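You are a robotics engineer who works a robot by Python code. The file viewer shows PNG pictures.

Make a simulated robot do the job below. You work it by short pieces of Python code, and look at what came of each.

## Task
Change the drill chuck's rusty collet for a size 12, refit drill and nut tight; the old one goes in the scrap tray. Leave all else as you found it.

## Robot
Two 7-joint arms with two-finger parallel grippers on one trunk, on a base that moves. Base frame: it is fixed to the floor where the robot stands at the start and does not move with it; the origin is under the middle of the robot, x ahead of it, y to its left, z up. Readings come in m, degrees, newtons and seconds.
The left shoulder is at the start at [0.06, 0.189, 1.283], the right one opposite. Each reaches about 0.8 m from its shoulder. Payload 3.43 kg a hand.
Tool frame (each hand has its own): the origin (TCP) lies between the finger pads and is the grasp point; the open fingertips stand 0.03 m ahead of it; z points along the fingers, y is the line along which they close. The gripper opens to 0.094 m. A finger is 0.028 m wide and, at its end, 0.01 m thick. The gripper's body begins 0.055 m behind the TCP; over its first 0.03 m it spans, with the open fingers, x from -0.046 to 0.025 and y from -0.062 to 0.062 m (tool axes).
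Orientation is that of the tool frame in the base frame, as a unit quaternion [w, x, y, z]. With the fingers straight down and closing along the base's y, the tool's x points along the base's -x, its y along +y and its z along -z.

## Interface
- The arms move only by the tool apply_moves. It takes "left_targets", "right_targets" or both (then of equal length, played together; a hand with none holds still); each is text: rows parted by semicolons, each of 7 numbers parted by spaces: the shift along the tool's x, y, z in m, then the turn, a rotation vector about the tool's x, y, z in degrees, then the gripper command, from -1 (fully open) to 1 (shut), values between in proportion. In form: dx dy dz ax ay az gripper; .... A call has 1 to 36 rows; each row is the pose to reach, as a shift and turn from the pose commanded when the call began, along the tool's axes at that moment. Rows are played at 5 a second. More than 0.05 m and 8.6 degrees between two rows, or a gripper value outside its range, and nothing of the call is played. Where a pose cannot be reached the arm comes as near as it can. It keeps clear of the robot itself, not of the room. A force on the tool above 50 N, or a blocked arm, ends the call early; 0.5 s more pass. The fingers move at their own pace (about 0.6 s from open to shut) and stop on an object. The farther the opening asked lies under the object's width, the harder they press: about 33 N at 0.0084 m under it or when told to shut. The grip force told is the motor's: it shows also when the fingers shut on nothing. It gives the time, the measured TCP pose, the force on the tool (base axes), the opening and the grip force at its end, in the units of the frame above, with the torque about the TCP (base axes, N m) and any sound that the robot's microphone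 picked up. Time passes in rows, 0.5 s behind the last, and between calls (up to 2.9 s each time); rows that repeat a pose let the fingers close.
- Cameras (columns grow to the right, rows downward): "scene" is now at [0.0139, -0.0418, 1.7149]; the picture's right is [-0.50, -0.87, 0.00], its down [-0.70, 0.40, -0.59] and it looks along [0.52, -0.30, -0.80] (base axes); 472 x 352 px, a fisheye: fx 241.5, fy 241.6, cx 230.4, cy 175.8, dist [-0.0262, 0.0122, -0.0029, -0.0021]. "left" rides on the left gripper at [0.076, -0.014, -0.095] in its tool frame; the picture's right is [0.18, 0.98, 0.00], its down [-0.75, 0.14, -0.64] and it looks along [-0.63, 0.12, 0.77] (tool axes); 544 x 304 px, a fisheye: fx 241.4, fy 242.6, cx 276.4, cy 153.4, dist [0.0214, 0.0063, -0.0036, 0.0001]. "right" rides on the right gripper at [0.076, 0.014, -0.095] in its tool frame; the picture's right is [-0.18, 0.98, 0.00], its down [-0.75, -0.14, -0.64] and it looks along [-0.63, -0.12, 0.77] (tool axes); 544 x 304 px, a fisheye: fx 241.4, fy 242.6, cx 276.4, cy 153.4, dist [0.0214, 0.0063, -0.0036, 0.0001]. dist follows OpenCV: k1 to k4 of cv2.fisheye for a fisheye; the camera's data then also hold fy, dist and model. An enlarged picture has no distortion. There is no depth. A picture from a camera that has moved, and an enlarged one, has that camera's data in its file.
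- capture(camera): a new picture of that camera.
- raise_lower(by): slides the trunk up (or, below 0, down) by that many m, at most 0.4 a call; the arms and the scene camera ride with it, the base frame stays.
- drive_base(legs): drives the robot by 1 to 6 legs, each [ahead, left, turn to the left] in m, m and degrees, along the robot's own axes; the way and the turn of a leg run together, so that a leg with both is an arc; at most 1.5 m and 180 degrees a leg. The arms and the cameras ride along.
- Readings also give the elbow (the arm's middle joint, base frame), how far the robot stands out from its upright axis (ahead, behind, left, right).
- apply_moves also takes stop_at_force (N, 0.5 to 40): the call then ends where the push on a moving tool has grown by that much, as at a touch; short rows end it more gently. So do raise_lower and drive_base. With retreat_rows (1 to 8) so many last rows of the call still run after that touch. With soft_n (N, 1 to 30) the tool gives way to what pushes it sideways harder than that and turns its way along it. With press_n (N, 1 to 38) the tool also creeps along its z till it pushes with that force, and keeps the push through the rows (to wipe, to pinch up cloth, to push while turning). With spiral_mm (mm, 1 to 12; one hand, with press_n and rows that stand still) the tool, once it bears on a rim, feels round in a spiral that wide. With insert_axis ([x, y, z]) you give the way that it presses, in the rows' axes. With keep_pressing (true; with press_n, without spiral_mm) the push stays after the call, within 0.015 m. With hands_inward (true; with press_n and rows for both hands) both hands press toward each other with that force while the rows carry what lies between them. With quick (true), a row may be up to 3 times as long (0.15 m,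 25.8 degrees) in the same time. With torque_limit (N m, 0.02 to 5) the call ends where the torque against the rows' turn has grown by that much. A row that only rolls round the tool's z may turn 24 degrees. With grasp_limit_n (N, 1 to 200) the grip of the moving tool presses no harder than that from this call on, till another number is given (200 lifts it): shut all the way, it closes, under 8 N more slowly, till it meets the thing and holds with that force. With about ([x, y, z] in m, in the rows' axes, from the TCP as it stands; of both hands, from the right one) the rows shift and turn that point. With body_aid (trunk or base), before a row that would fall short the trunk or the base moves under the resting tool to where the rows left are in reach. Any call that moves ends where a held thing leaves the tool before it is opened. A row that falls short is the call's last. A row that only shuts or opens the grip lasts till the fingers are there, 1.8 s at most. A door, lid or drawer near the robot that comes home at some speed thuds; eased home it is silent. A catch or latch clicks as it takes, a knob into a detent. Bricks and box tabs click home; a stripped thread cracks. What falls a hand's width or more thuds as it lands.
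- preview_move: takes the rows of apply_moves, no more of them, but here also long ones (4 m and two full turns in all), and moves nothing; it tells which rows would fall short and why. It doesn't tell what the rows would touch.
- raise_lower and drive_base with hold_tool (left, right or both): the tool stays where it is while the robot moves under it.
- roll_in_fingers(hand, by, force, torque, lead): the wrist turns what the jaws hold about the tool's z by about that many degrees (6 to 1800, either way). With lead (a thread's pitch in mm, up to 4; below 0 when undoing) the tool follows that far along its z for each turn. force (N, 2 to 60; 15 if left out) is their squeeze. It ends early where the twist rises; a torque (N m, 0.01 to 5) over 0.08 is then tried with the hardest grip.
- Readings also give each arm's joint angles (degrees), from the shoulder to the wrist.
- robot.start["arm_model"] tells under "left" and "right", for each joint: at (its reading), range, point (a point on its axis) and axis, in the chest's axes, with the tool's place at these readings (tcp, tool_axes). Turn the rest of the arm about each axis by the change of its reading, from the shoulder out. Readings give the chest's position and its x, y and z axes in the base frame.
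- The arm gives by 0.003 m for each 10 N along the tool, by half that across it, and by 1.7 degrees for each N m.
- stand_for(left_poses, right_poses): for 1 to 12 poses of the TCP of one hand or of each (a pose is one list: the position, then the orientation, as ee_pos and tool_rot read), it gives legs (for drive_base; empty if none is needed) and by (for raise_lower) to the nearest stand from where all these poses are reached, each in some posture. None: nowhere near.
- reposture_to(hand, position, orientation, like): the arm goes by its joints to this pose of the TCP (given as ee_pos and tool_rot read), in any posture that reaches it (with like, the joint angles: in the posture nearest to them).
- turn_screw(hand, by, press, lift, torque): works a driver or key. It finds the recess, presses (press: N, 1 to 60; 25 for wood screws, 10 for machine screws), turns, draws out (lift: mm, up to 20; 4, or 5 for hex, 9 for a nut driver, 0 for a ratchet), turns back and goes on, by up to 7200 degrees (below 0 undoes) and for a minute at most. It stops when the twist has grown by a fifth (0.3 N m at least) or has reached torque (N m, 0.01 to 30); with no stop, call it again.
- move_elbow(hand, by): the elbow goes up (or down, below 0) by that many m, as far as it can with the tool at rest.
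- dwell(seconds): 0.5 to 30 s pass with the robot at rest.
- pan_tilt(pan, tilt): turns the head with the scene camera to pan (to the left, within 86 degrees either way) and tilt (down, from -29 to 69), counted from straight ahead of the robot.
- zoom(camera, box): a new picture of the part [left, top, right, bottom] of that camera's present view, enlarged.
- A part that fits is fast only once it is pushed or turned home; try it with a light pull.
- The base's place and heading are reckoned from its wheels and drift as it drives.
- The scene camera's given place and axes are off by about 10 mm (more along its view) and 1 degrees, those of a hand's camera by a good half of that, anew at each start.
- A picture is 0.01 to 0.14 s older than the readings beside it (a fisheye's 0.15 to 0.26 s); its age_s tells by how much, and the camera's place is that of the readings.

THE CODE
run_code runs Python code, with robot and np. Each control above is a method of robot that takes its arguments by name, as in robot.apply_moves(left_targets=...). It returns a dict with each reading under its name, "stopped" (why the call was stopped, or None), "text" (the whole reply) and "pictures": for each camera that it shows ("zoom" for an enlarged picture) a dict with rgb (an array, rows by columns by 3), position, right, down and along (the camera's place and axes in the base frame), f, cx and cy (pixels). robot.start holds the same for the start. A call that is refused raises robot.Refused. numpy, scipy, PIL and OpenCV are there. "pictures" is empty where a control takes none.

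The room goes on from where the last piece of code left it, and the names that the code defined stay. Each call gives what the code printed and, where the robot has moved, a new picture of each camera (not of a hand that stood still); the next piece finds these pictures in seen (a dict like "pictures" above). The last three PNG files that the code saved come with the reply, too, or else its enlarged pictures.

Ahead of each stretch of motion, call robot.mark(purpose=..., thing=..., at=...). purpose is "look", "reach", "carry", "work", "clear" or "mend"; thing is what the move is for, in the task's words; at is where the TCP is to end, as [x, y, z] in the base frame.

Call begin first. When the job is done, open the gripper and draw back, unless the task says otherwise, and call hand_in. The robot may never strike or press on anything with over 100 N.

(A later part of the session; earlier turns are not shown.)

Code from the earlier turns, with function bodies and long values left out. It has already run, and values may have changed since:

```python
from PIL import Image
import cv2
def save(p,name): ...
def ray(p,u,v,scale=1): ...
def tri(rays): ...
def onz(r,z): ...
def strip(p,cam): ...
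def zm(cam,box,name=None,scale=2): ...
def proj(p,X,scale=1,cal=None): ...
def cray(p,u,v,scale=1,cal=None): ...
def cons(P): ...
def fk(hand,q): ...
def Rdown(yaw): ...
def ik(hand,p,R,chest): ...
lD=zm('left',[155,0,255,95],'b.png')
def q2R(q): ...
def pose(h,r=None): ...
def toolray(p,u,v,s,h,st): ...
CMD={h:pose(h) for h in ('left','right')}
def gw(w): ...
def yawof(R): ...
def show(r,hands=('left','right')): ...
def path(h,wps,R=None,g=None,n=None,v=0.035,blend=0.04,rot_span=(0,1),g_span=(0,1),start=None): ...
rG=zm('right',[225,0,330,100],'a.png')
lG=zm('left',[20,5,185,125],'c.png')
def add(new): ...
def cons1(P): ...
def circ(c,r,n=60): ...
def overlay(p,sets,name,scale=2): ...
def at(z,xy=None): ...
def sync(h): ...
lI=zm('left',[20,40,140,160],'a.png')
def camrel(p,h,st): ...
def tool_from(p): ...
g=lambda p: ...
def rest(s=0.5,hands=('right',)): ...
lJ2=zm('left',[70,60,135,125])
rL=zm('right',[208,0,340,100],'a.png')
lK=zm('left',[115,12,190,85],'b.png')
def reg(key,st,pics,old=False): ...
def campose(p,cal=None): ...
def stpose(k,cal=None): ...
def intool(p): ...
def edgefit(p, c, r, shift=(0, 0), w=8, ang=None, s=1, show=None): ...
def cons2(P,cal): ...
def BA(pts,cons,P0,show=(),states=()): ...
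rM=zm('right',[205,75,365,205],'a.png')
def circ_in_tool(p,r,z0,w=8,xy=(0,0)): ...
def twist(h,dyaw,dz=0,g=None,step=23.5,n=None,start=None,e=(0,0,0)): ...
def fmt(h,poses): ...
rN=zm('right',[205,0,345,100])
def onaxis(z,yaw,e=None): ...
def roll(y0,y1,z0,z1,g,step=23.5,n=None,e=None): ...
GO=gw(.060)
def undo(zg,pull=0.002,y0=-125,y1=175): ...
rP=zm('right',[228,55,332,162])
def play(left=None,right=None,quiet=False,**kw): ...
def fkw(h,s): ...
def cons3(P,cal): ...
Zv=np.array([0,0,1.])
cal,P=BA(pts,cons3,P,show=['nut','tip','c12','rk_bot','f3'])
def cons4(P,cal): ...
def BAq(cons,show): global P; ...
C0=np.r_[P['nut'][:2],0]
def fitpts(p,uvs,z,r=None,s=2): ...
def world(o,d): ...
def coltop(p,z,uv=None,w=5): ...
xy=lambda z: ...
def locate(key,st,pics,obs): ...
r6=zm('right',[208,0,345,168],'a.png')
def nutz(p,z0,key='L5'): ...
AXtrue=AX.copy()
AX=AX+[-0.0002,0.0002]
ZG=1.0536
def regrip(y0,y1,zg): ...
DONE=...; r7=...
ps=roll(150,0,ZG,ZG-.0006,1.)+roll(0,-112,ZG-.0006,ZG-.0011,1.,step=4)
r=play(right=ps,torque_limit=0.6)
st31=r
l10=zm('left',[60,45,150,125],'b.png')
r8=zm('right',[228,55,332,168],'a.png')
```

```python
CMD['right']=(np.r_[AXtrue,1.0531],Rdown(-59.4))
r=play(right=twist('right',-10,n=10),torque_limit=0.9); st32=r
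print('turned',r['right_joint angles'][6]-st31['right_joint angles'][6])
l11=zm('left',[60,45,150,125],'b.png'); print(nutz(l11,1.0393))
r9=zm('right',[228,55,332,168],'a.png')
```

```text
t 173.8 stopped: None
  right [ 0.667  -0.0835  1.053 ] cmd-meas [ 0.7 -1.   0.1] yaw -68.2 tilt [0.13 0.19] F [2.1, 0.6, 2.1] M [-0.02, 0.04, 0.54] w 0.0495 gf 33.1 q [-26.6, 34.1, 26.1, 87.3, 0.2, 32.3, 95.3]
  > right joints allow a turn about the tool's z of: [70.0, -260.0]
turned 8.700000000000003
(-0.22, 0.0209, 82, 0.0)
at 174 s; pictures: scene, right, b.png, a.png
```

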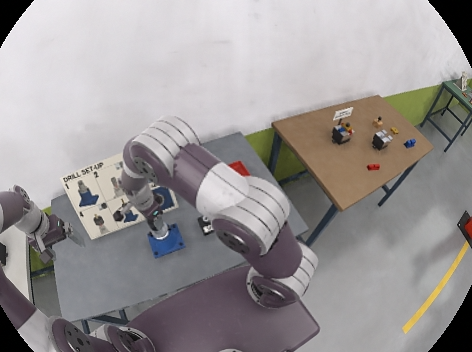

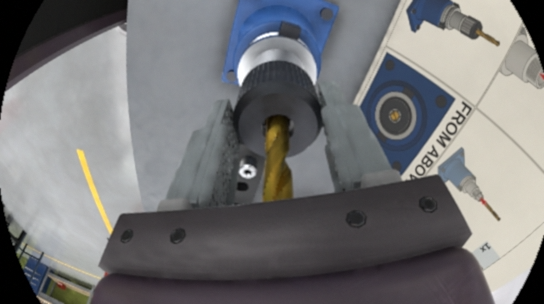

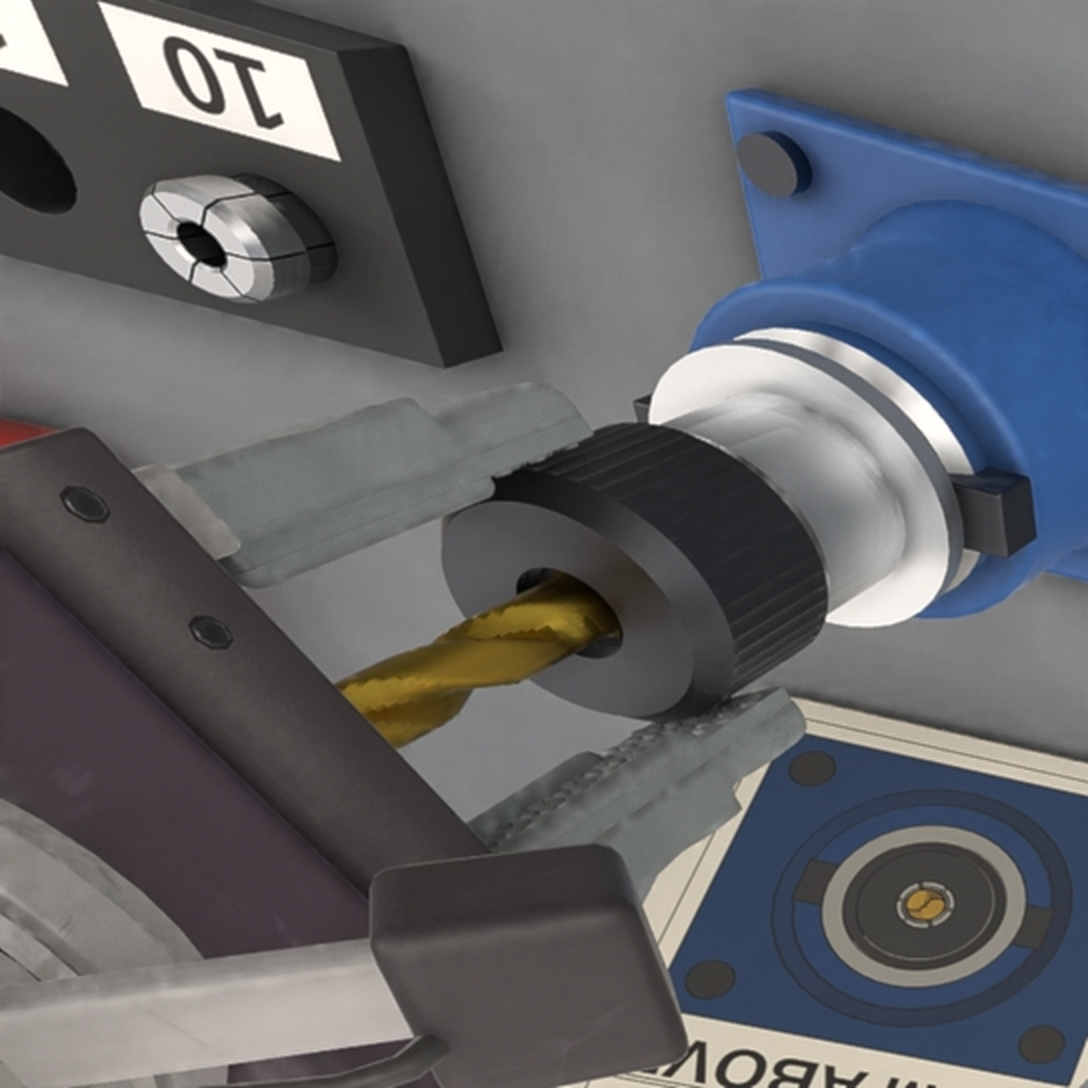

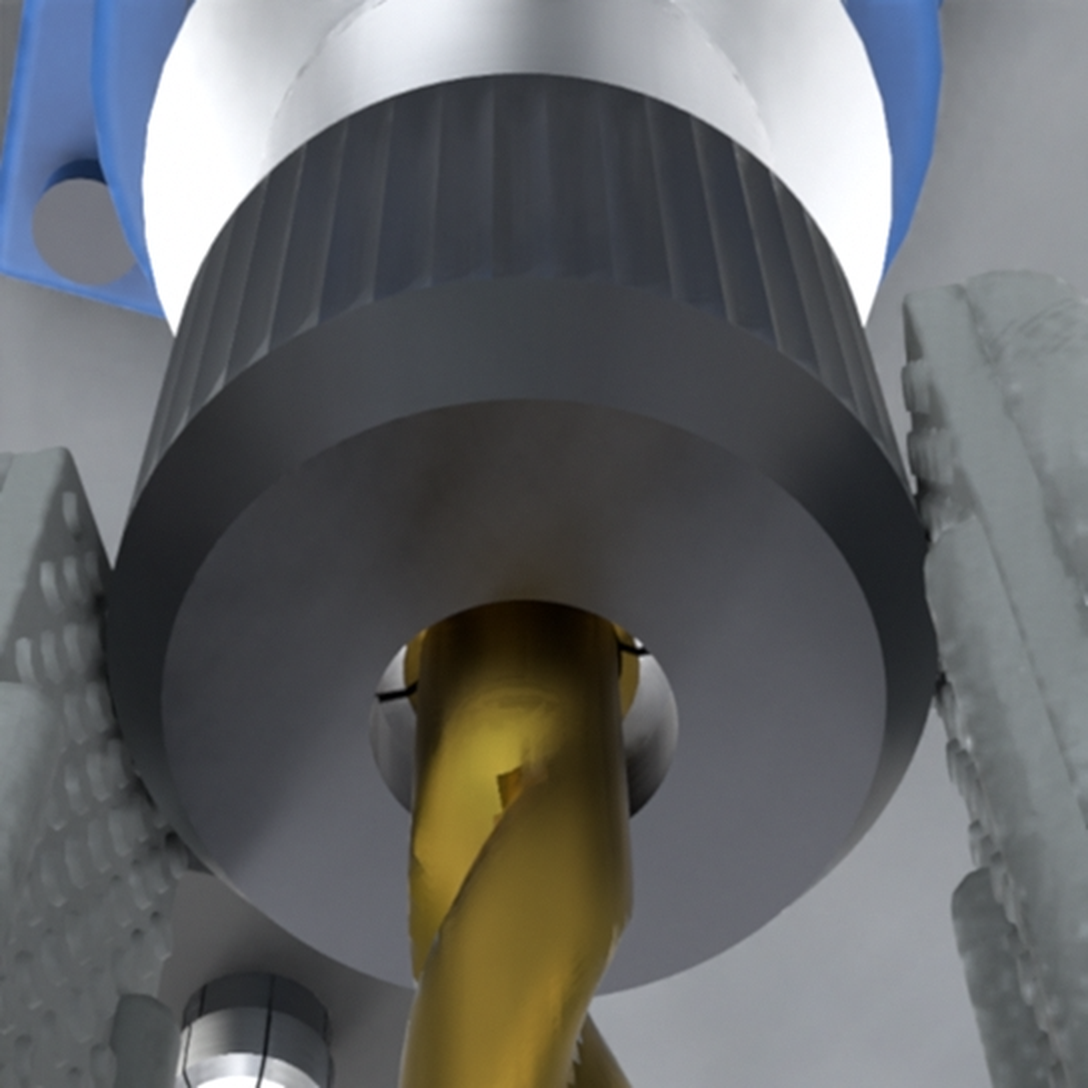

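```python
from scipy.ndimage import map_coordinates, gaussian_filter
def unwrap(p,c,angs,prof):
    G=cv2.cvtColor(p['rgb'],cv2.COLOR_RGB2GRAY).astype(float); a=np.radians(angs); out=[]
    for rr,dz in prof:
        uv=proj(p,np.array(c)+np.c_[rr*np.cos(a),rr*np.sin(a),dz+0*a]); out.append(map_coordinates(G,[uv[:,1],uv[:,0]],order=1))
    return np.array(out)
angs=np.arange(-65,65,.125); rows=[]; U=[]
prof=[(.025,z) for z in np.linspace(.035,.006,70)]+[(r_,(r_-.021)/.004*.0055) for r_ in np.linspace(.0247,.0213,30)]+[(r_,0) for r_ in np.linspace(.0205,.0098,70)]
for p in (r8,r9):
    c=circ_in_tool(p,.021,.014,w=6)[0]; u=unwrap(intool(p),c,angs,prof); h=gaussian_filter(u,(1.5,3))-gaussian_filter(u,(1.5,70)); U.append(h); rows.append(np.clip(128+h*22,0,255))
a2=np.arange(55,185,.125); V=[]
for p in (l10,l11):
    p['st']='L5'; c=edgefit(p,P['nut'],.021,w=6)[0]; u=unwrap(p,c,a2,[(a,-b) for a,b in prof]); h=gaussian_filter(u,(2.5,4))-gaussian_filter(u,(2.5,70)); V.append(h); rows.append(np.clip(128+h*22,0,255))
Image.fromarray(np.vstack([np.vstack([x,np.full((8,x.shape[1]),255)]) for x in rows]).astype(np.uint8)).save('a.png')
for name,(A,B) in (('tool',U),('world',V)):
    for nm,sl in (('knurl',slice(3,66)),('chamfer',slice(74,97)),('top',slice(104,165))):
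        sh=np.arange(-96,97); cc=np.array([np.corrcoef(A[sl,100:-100].ravel(),np.roll(B[sl],-s,1)[:,100:-100].ravel())[0,1] for s in sh])
        pk=[i for i in range(1,len(sh)-1) if cc[i]>cc[i-1] and cc[i]>cc[i+1]]; print(name,nm,[(float(sh[i]*.125),round(float(cc[i]),2)) for i in pk])
```

```text
tool knurl [(-6.125, 0.72), (1.5, 0.93), (9.125, 0.78)]
tool chamfer [(-3.375, 0.89)]
tool top [(-8.5, 0.56)]
world knurl [(-7.625, 0.85), (0.0, 0.95), (7.5, 0.82)]
world chamfer [(0.25, 0.98)]
world top [(0.5, 0.91)]
at 174 s; pictures: a.png
```

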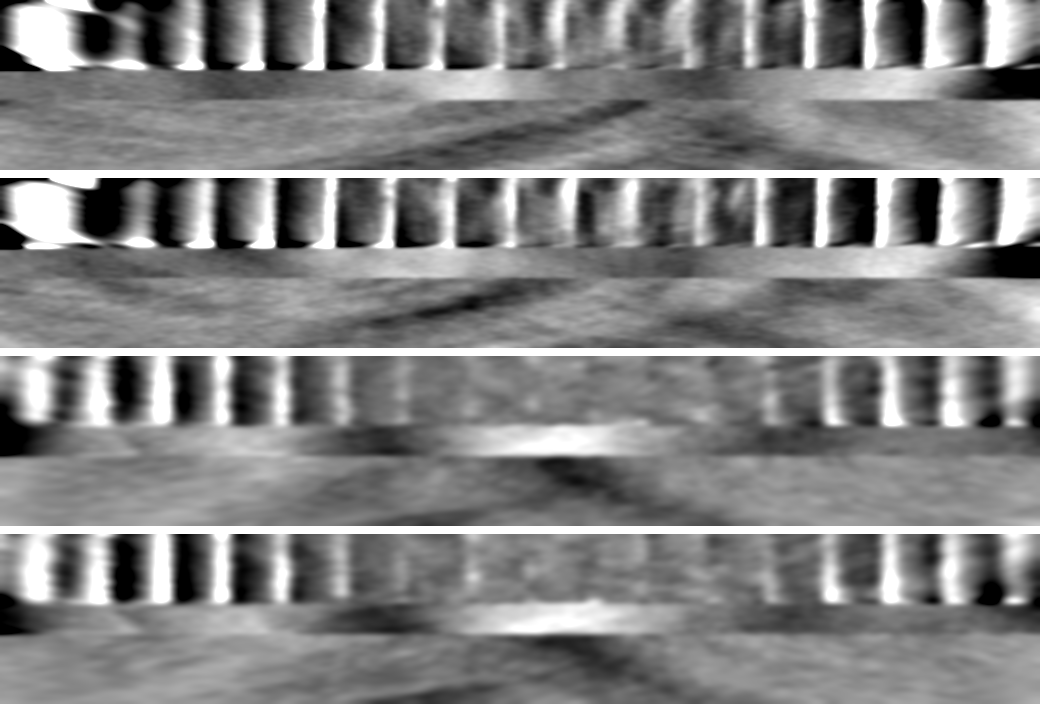

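```python
def phase(p,z):
    c=circ_in_tool(p,.021,z,w=6)[0]; a=np.arange(-48,48,.125); u=unwrap(intool(p),c,a,[(.025,d) for d in np.linspace(.033,.008,40)]); h=(gaussian_filter(u,(1,3))-gaussian_filter(u,(1,50))).mean(0)
    return np.degrees(np.angle((h*np.exp(1j*np.radians(a)*48)).sum()))/48
p6,p9=phase(r6,.0098),phase(r9,.014)
tot=((175.3-360)*-1*0)+( (p9+68.2)-(p6-184.7) ); print('phases',p6,p9,'total turn mod 7.5:',(tot+3.75)%7.5-3.75)
def rel(p,key):
    p['st']=key; out=[]
    for z,rr in ((1.0393,.021),(ZF,RF)):
        c,r_,uv,n=edgefit(p,C0+Zv*z,rr,w=5); out.append((tri([cray(p,*uv),(P['nut'],Zv)])[0][2],round(float(r_),4),n))
    return out,round((out[0][0]-out[1][0])*1000,2)
best=max(((edgefit(l11,C0+Zv*z,.0315,w=5),z) for z in np.arange(.955,.975,.002)),key=lambda a:a[0][3]); ZF=tri([cray(l11,*best[0][2]),(P['nut'],Zv)])[0][2]; RF=best[0][1]
print('now',rel(l11,'L5')); print('now',rel(l10,'L5')); print('start',rel(lJ2,'L2')); print('start',rel(lI,'L2'))
```

```text
phases 0.023874698032057818 -1.4849902078472699 total turn mod 7.5: -3.6088649058793294
now ([(np.float64(1.0391008895682265), 0.0209, 84), (np.float64(0.9640622911332832), 0.0314, 87)], np.float64(75.04))
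now ([(np.float64(1.0393957012101325), 0.0209, 92), (np.float64(0.9643906158222688), 0.0314, 88)], np.float64(75.01))
start ([(np.float64(1.0392022939404708), 0.0209, 66), (np.float64(0.9639922296704894), 0.0315, 77)], np.float64(75.21))
start ([(np.float64(1.0396936077665315), 0.0214, 30), (np.float64(0.9635456025705248), 0.0314, 37)], np.float64(76.15))
at 174 s; pictures: none, as the robot has not moved
```

```python
AX=AXtrue; p,R=CMD['right']; p1=at(1.088)
robot.mark(purpose='reach',thing='drill',at=list(p1))
ps=[(p,R,GO)]; ps+=path('right',[p1],g=gw(.03),start=ps[-1],n=4,g_span=(.75,1)); ps+=[(p1,R,gw(.02)),(p1,R,1.),(p1,R,1.),(p1,R,1.)]
ra=play(right=ps); la=zm('left',[60,45,150,125],'a.png')
robot.mark(purpose='work',thing='drill',at=list(p1+[0,0,.004]))
rb=play(right=[(p1+[0,0,d],R,1.) for d in (.0015,.003,.004,.004,.004)]); lb=zm('left',[60,45,150,125],'b.png')
print(fkw('right',rb)[0]-fkw('right',ra)[0])
```

```text
t 176.4 stopped: None
  right [ 0.6685 -0.084   1.0876] cmd-meas [-0.8 -0.5  0.4] yaw -69.3 tilt [0. 0.] F [-0.7, -0.7, -0.3] M [0.04, -0.03, 0.01] w 0.0109 gf 33.3 q [-26.6, 30.0, 24.3, 88.7, 0.1, 36.8, 96.4]
  > right joints allow a turn about the tool's z of: [70.0, -260.0]
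t 177.5 stopped: None
  right [ 0.6689 -0.0838  1.0917] cmd-meas [-1.2 -0.7  0.3] yaw -69.3 tilt [0. 0.] F [0.1, -1.0, -1.0] M [-0.02, 0.01, -0.02] w 0.0109 gf 33.0 q [-26.6, 29.7, 24.1, 88.7, 0.1, 37.3, 96.4]
  > right joints allow a turn about the tool's z of: [70.0, -260.0]
[0.0004 0.0002 0.0034]
at 178 s; pictures: scene, right, a.png, b.png
```

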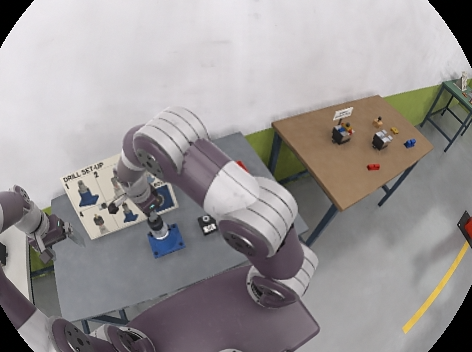

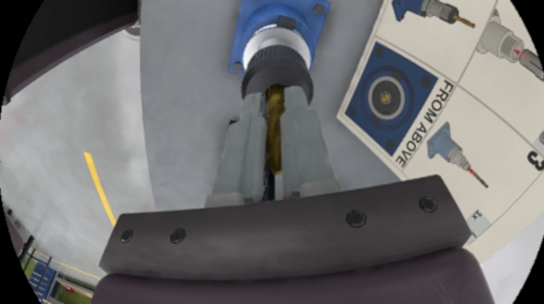

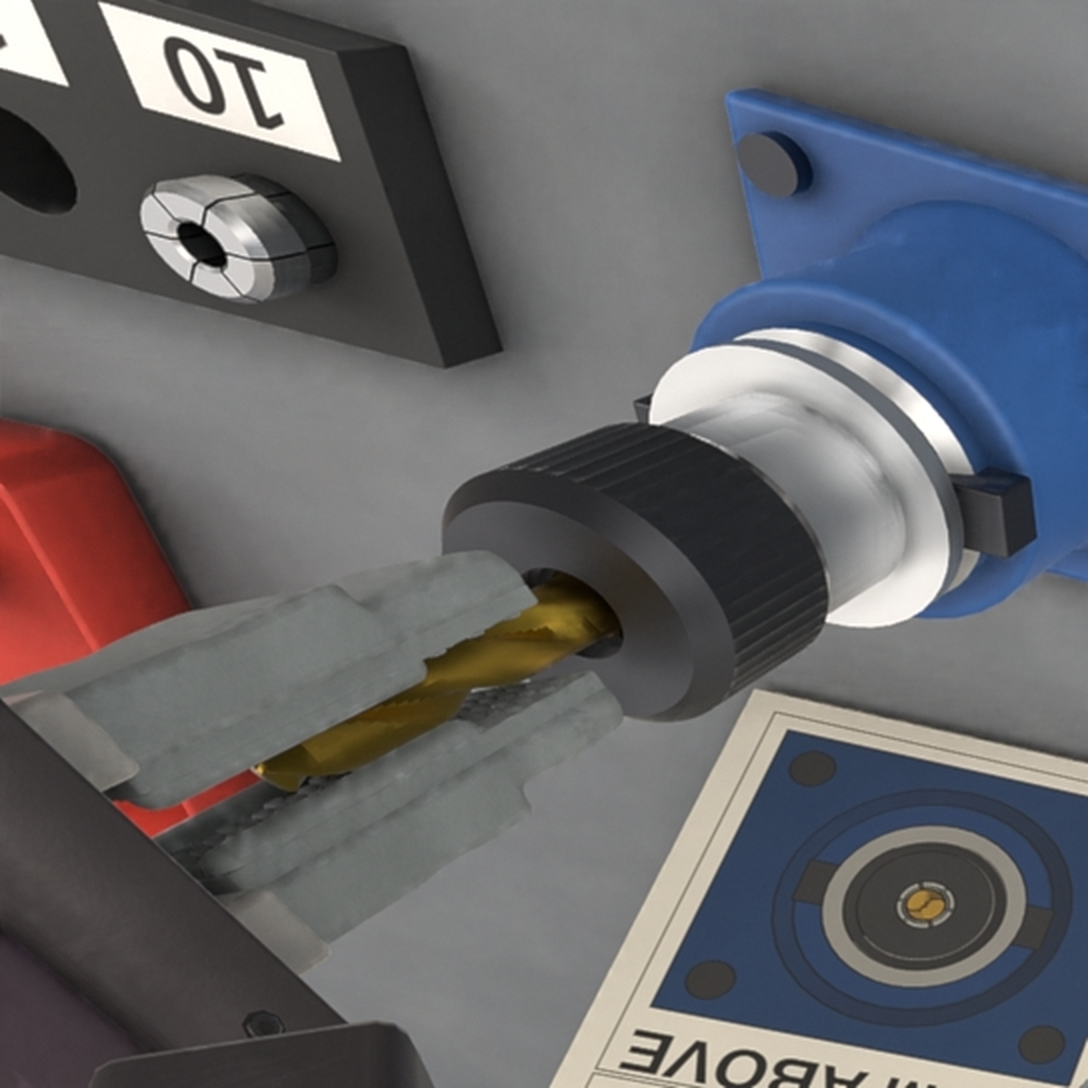

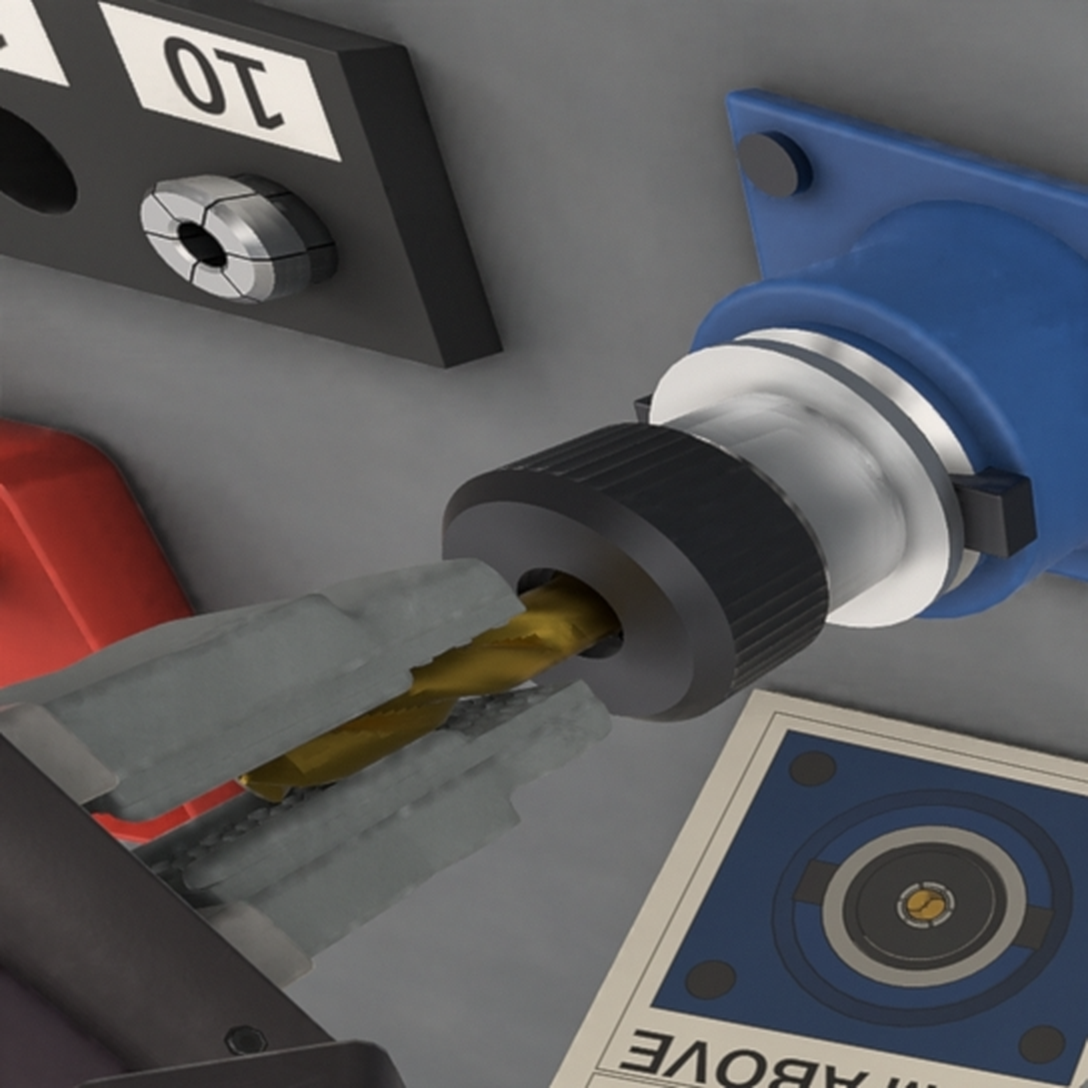

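```python
import os,glob
fs=sorted(os.listdir('.')); print([f for f in fs if f[:3].isdigit() and 50<=int(f[:3])<=75])
def load(f,like):
    p={k:v for k,v in like.items() if k not in('st',)}; p['rgb']=np.array(Image.open(f).convert('RGB')); return p
A=load('058_zoom.png',rP); B=load('063_zoom.png',rP)
print('knurl phase in the tool, before and after the first stroke',phase(A,.015),phase(B,.0155),phase(rM,.015))
print('start heights',rel(dict(lD),'L0'),rel(dict(rG),'R1'),rel(dict(rL),'R2'),rel(dict(lK),'L2'),rel(dict(lG),'L1'),sep='\n')
print('now',rel(la,'L5'),rel(lb,'L5'),sep='\n')
```

```text
[]
Traceback (most recent call last):
  File "code70", line 6, in <module>
    A=load('058_zoom.png',rP); B=load('063_zoom.png',rP)
  File "code70", line 5, in load
    p={k:v for k,v in like.items() if k not in('st',)}; p['rgb']=np.array(Image.open(f).convert('RGB')); return p
                                                                          ~~~~~~~~~~^^^
FileNotFoundError: [Errno 2] No such file or directory: '058_zoom.png'
at 178 s; pictures: none, as the robot has not moved
```

```python
def phase_c(p,c):
    a=np.arange(-48,48,.125); u=unwrap(intool(p),c,a,[(.025,d) for d in np.linspace(.033,.008,40)]); h=(gaussian_filter(u,(1,3))-gaussian_filter(u,(1,50))).mean(0)
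    return np.degrees(np.angle((h*np.exp(1j*np.radians(a)*48)).sum()))/48
print('knurl phase in the tool, before and after the first stroke',phase_c(rM,[-.0008,0,.0152]),phase_c(rN,[-.0009,-.0001,.0157]))
for nm,p,k in (('start',lD,'L0'),('start',rG,'R1'),('start',lK,'L2'),('start',lJ2,'L2'),('now',la,'L5'),('now',lb,'L5')):
    try: print(nm,rel(dict(p),k))
    except Exception as e: print(nm,'no fit',e)
```

```text
knurl phase in the tool, before and after the first stroke -1.400980778537554 -1.4251909406140932
start ([(np.float64(1.0393749187147356), 0.021, 87), (np.float64(0.964513281237198), 0.0315, 77)], np.float64(74.86))
start ([(np.float64(1.039279246735039), 0.0209, 109), (np.float64(0.9636173302724258), 0.0314, 53)], np.float64(75.66))
start ([(np.float64(1.039316460991516), 0.021, 37), (np.float64(0.9639944982114745), 0.0315, 82)], np.float64(75.32))
start ([(np.float64(1.0392022939404708), 0.0209, 66), (np.float64(0.9639922296704894), 0.0315, 77)], np.float64(75.21))
now ([(np.float64(1.0390964292410454), 0.0209, 70), (np.float64(0.9640462993310582), 0.0315, 88)], np.float64(75.05))
now ([(np.float64(1.0390466555210134), 0.021, 73), (np.float64(0.9639881604509946), 0.0314, 89)], np.float64(75.06))
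at 178 s; pictures: none, as the robot has not moved
```

```python
p,R=CMD['right']; p1=at(1.088)
robot.mark(purpose='mend',thing='drill',at=list(p1))
rc=play(right=[(p1+[0,0,d],R,1.) for d in (.002,0,-.002,-.004,-.0055,-.0055,-.0055)]); lc=zm('left',[60,45,150,125],'a.png')
print(fkw('right',rc)[0]-fkw('right',ra)[0])
robot.mark(purpose='mend',thing='nut',at=list(at(1.0533)))
ps=[(p1-[0,0,.001],R,1.),(p1-[0,0,.001],R,GO)]; ps+=path('right',[at(1.0533)],start=ps[-1],n=4); ps+=[ps[-1],(at(1.0533),R,1.)]
r=play(right=ps); assert abs(r['right_grip_width']-.0495)<.002
ra1=zm('right',[228,55,332,168]); print(circ_in_tool(ra1,.021,.014,w=6),phase(ra1,.014))
r=play(right=twist('right',6,n=3))
ra2=zm('right',[228,55,332,168],'b.png'); print(phase(ra2,.014))
```

```text
t 179.0 stopped: None
  right [ 0.6699 -0.0836  1.0878] cmd-meas [-2.2 -0.9 -5.3] yaw -69.3 tilt [-0.03  0.16] F [-0.2, 0.7, 14.4] M [0.01, 0.09, 0.01] w 0.0109 gf 32.9 q [-26.4, 30.4, 24.2, 88.3, 0.3, 36.9, 96.1]
  > right joints allow a turn about the tool's z of: [70.0, -260.0]
[ 0.0019 -0.0002 -0.001 ]
t 182.0 stopped: None
  right [ 0.6692 -0.084   1.0534] cmd-meas [-1.5 -0.5 -0.1] yaw -69.3 tilt [0.07 0.09] F [1.9, 1.4, 0.8] M [-0.05, 0.0, 0.01] w 0.0493 gf 32.5 q [-26.6, 33.8, 26.2, 87.3, 0.2, 32.4, 96.4]
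  > right joints allow a turn about the tool's z of: [70.0, -260.0]
(array([-0.001 , -0.0001,  0.0147]), 95) -3.3638312835478774
t 183.1 stopped: None
  right [ 0.6693 -0.0845  1.0532] cmd-meas [-1.6  0.   0.1] yaw -63.6 tilt [0.16 0.04] F [2.5, -0.9, 2.2] M [-0.01, 0.0, -0.1] w 0.0488 gf 31.5 q [-26.5, 33.9, 26.3, 87.2, 0.0, 32.4, 90.7]
  > right joints allow a turn about the tool's z of: [80.0, -260.0]
1.905043048816867
at 183 s; pictures: scene, right, a.png, b.png
```

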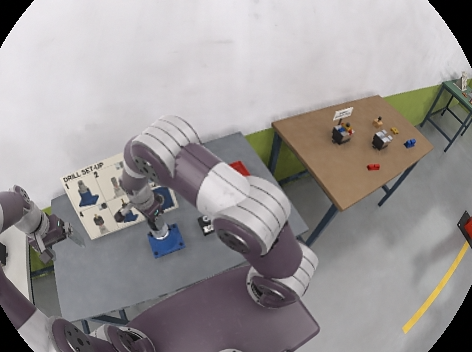

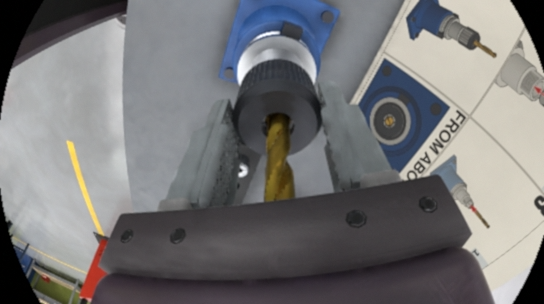

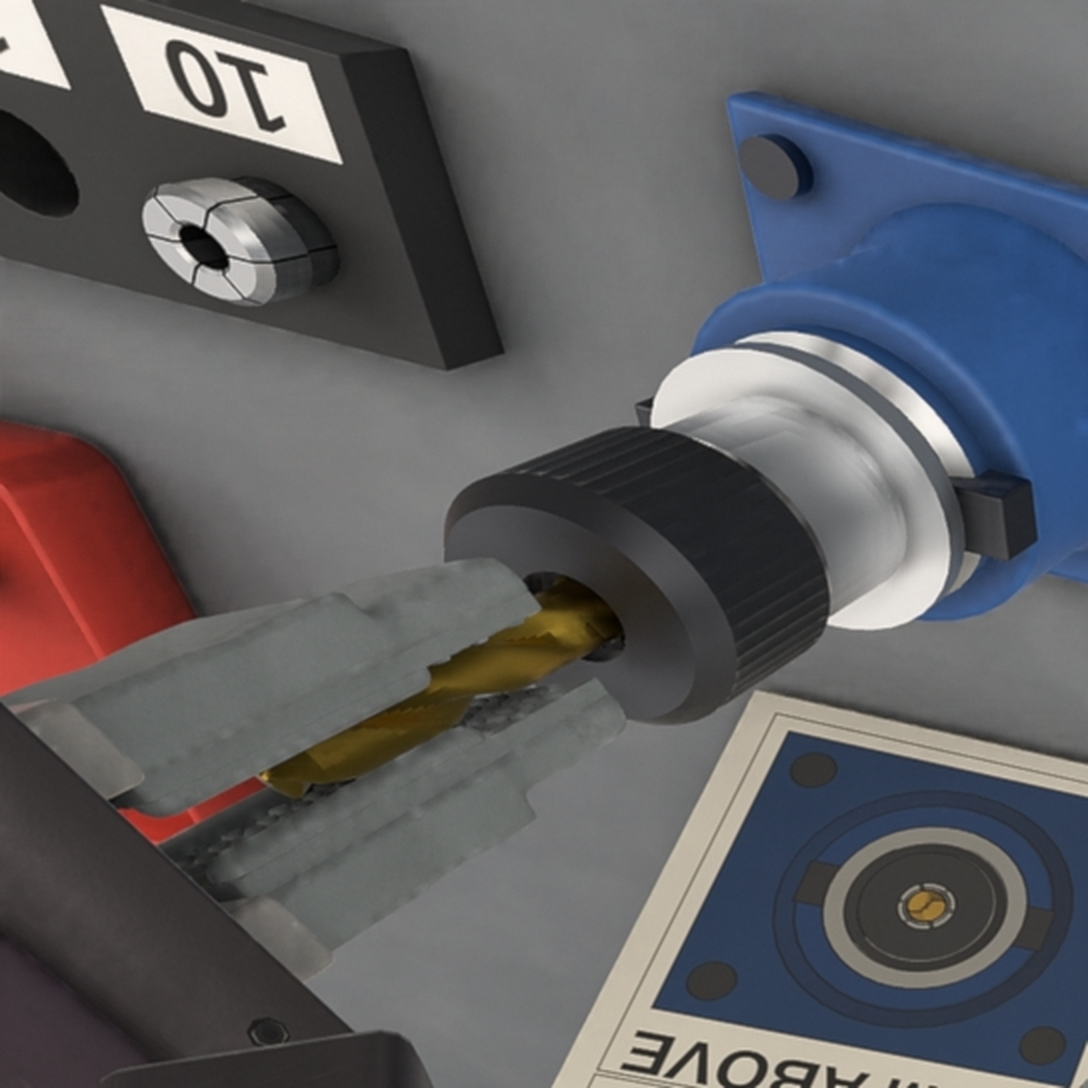

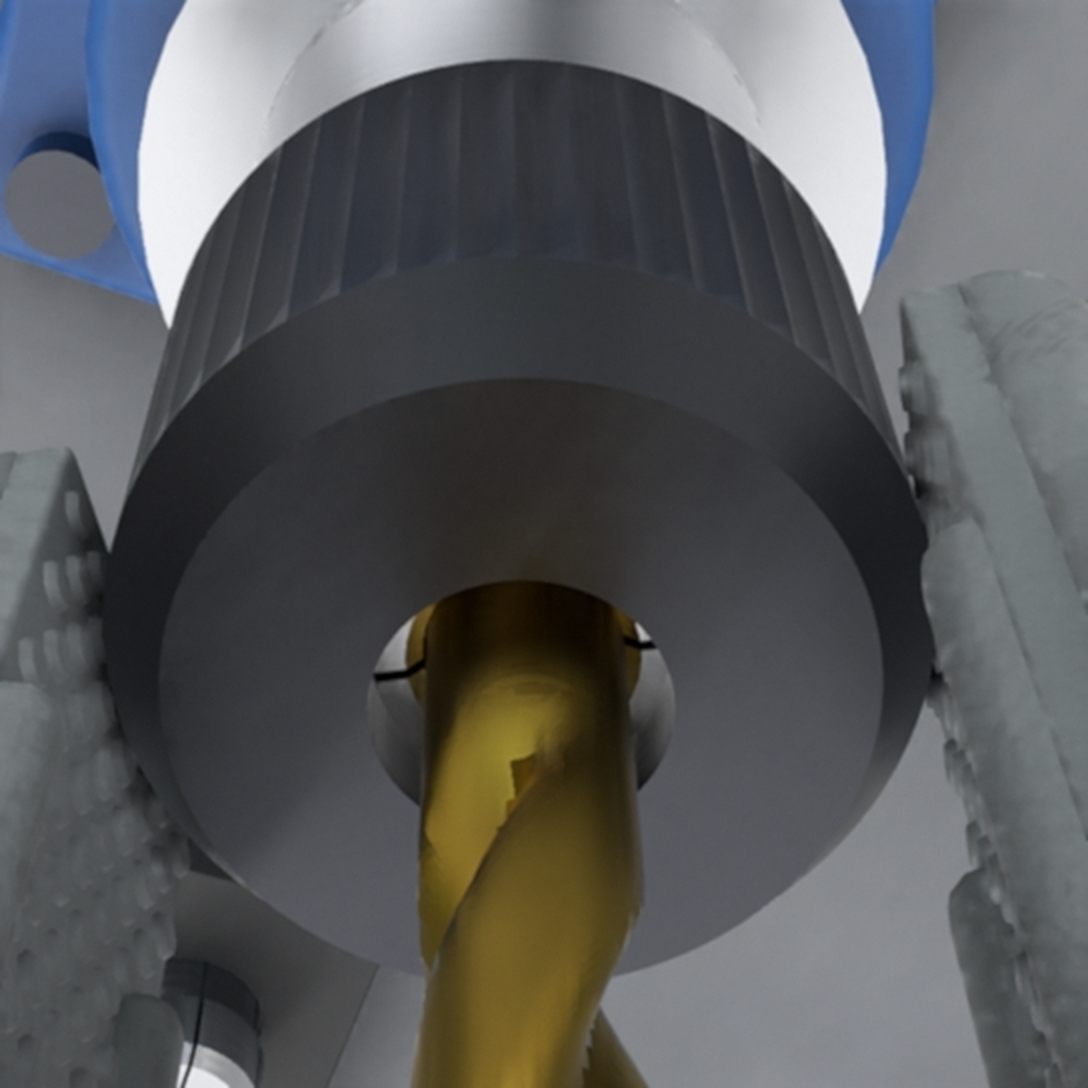

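```python
def nutstate(tag=''):
    p=zm('right',[228,55,332,168],'b.png'); l=zm('left',[60,45,150,125],'a.png'); print(tag,'phase',round(phase(p,.0145),2),circ_in_tool(p,.021,.0145,w=6)[0],'height over flange',rel(l,'L5')[1])
ps=twist('right',120,dz=.0005,step=15,e=(-.0005,0,0))
r=play(right=ps+[ps[-1]]*2); nutstate()
```

```text
t 185.2 stopped: None
  right [ 0.668  -0.0854  1.0539] cmd-meas [-0.4  0.  -0.1] yaw 56.7 tilt [0.05 0.16] F [1.4, -1.8, -1.0] M [-0.01, -0.04, -0.06] w 0.0485 gf 29.8 q [-26.5, 33.7, 26.7, 86.8, 0.2, 32.8, -29.7]
  > right joints allow a turn about the tool's z of: [200.0, -140.0]
 phase -0.47 [-0.0009 -0.0001  0.0143] height over flange 75.75
at 185 s; pictures: scene, right, b.png, a.png
```

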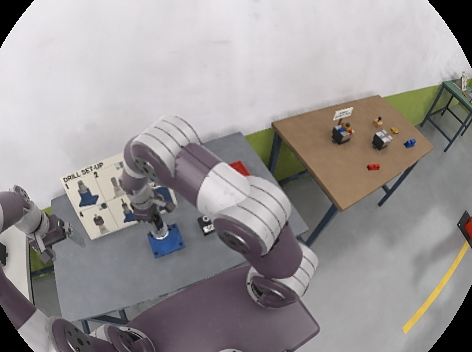

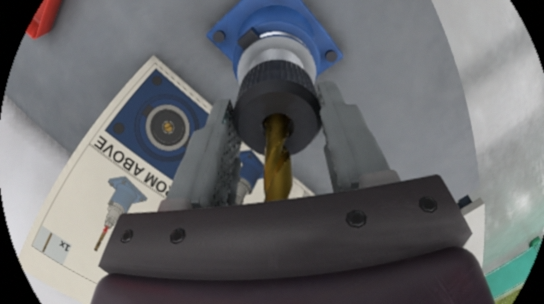

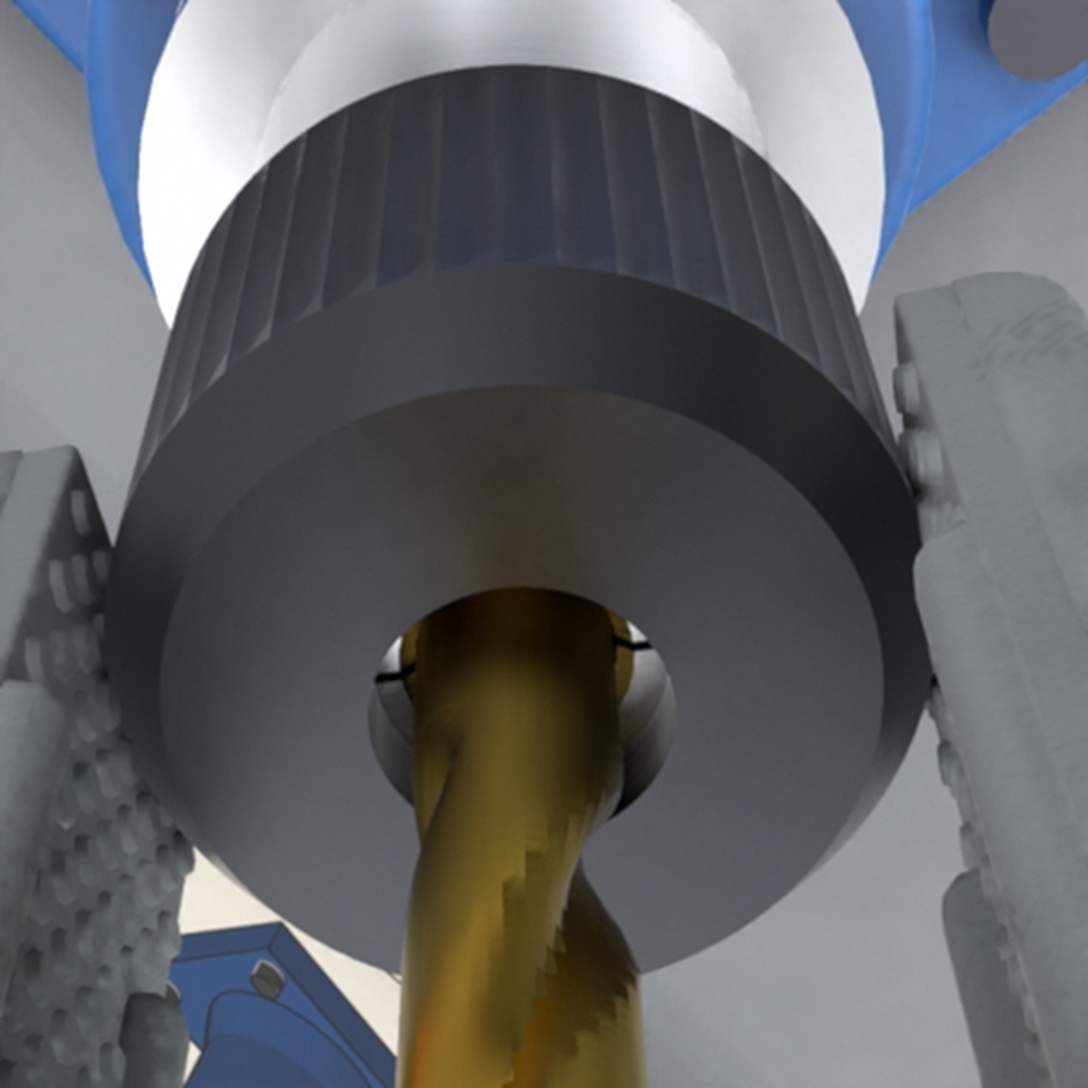

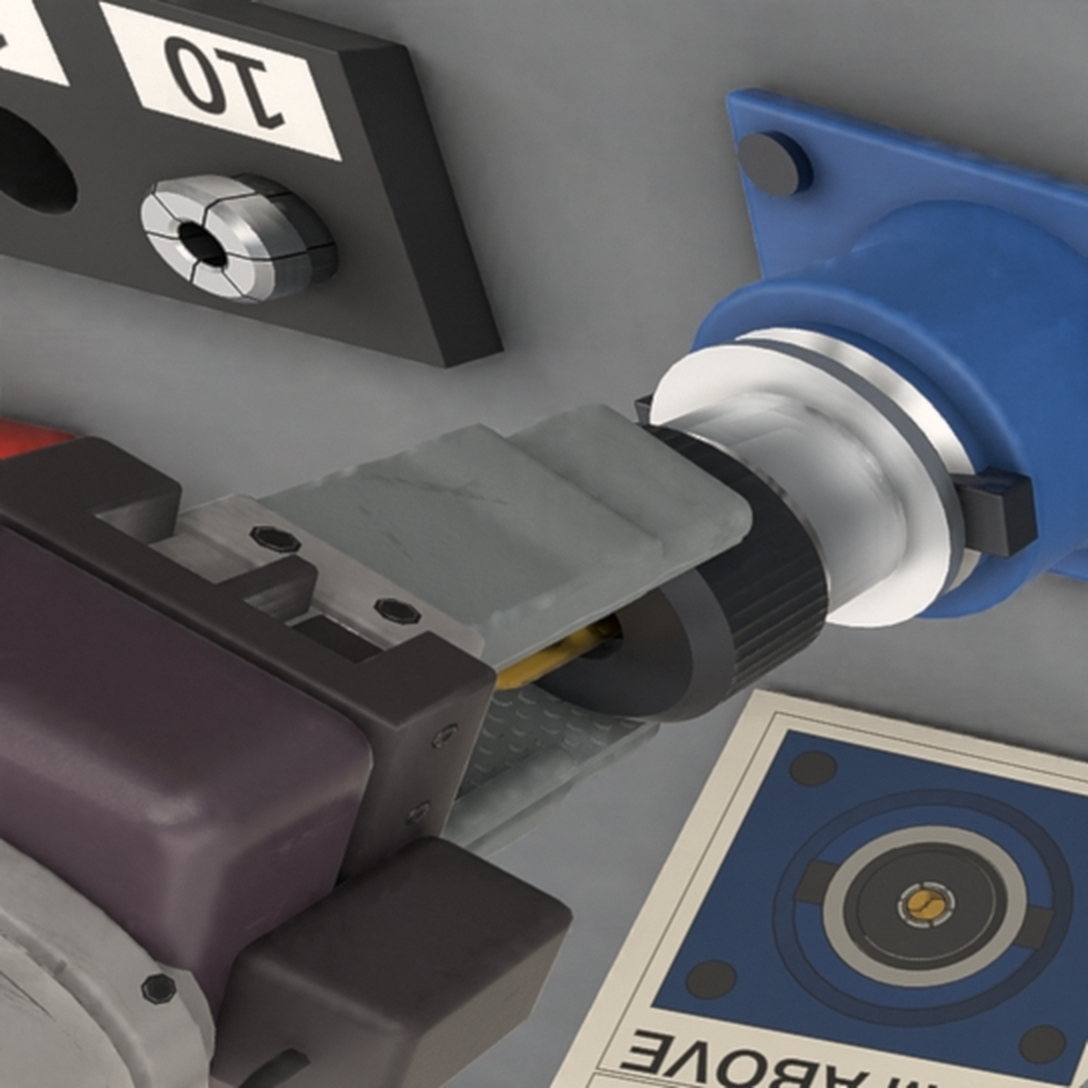

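```python
robot.mark(purpose='work',thing='nut',at=list(at(1.0533)))
yaw=yawof(CMD['right'][1])
for tgt,n in ((-40,6),(-52,2),(-58,2),(-61,1)):
    r=play(right=twist('right',tgt-yaw,dz=(tgt-yaw)/360*.0015,n=n,e=(-.0005,0,0)),quiet=True); yaw=tgt
    p=zm('right',[228,55,332,168],'b.png')
    print(tgt,'yaw',round(yawof(pose('right')[1]),1),'q7',r['right_joint angles'][6],'Mz',r['right_moment'][2],'w',r['right_grip_width'],'phase',round(phase(p,.0145),2),r['stopped'],[l for l in r['text'].splitlines() if 'sound' in l or 'hear' in l])
```

```text
-40 yaw -39.8 q7 66.8 Mz 0.18 w 0.0485 phase -0.58 None []
-52 yaw -51.4 q7 78.6 Mz 0.36 w 0.0485 phase -0.72 None []
-58 yaw -57.0 q7 84.2 Mz 0.37 w 0.0485 phase -0.76 None []
-61 yaw -59.5 q7 86.7 Mz 0.72 w 0.0485 phase -0.81 None []
at 189 s; pictures: scene, right, b.png
```

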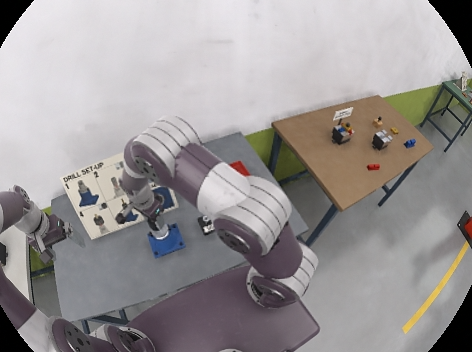

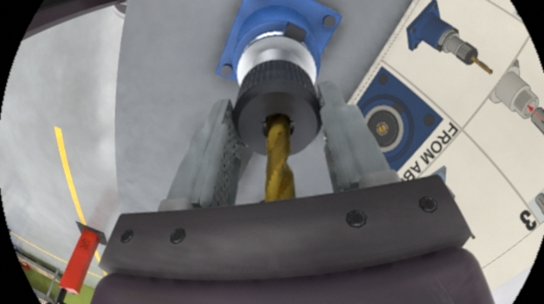

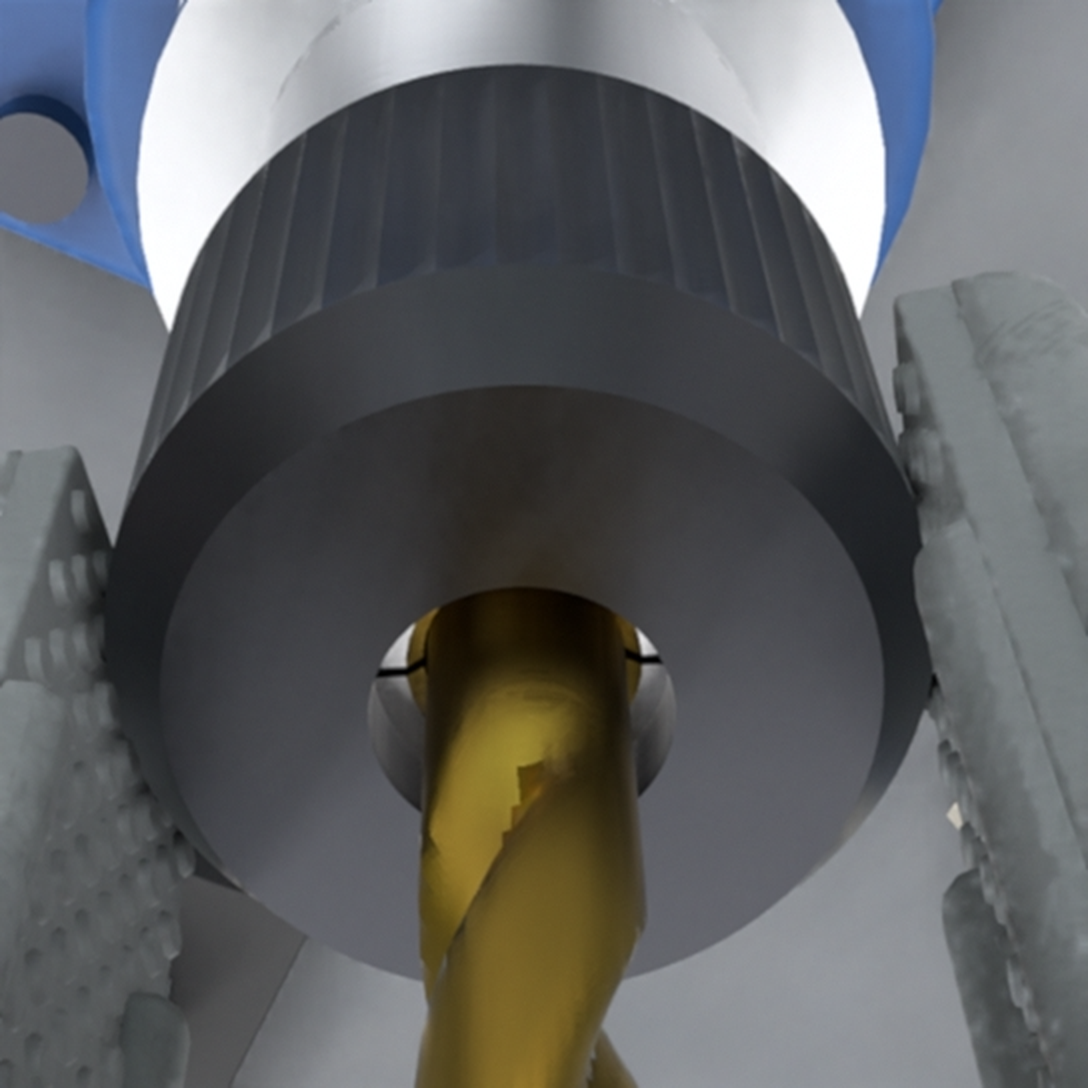

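```python
r=play(right=twist('right',-2,n=2,e=(-.0005,0,0))); p=zm('right',[228,55,332,168]); print('phase',phase(p,.0145))
p,R=CMD['right']; RW=np.array([0.58,-0.28,1.21])
robot.mark(purpose='clear',thing='nut',at=list(RW))
ps=[(p,R,gw(.07))]; ps+=path('right',[np.r_[p[:2],1.175],RW],Rdown(0),-1,start=ps[-1],blend=.02,v=.04,rot_span=(.15,1),g_span=(0,.3))
r=play(right=ps+[ps[-1]]*2)
lf=zm('left',[60,45,150,125],'a.png'); print('nut over flange',rel(lf,'L5'))
zm('left',[15,5,190,130],'b.png'); zm('scene',[70,130,270,275],'c.png')
```

```text
t 189.5 stopped: None
  right [ 0.668  -0.0844  1.053 ] cmd-meas [-0.3 -0.1  0.3] yaw -61.6 tilt [0.06 0.1 ] F [2.9, -0.1, 2.9] M [0.04, -0.07, 0.66] w 0.0489 gf 31.4 q [-26.5, 33.6, 27.1, 86.5, -0.1, 32.7, 88.7]
  > right joints allow a turn about the tool's z of: [80.0, -260.0]
phase -2.2493698919968828
t 192.8 stopped: None
  right [ 0.582  -0.2791  1.2106] cmd-meas [-2.  -0.9 -0.6] yaw 0.5 tilt [0. 0.] F [0.1, -0.2, -0.1] M [-0.01, 0.0, 0.04] w 0.0939 gf 0.0 q [1.2, -4.9, 24.3, 115.8, -0.1, 44.8, -0.8]
  > right joints allow a turn about the tool's z of: [170.0, -170.0]
nut over flange ([(np.float64(1.0383825152832504), 0.0209, 98), (np.float64(0.9632341814043767), 0.0314, 87)], np.float64(75.15))
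at 193 s; pictures: scene, right, a.png, b.png, c.png
```

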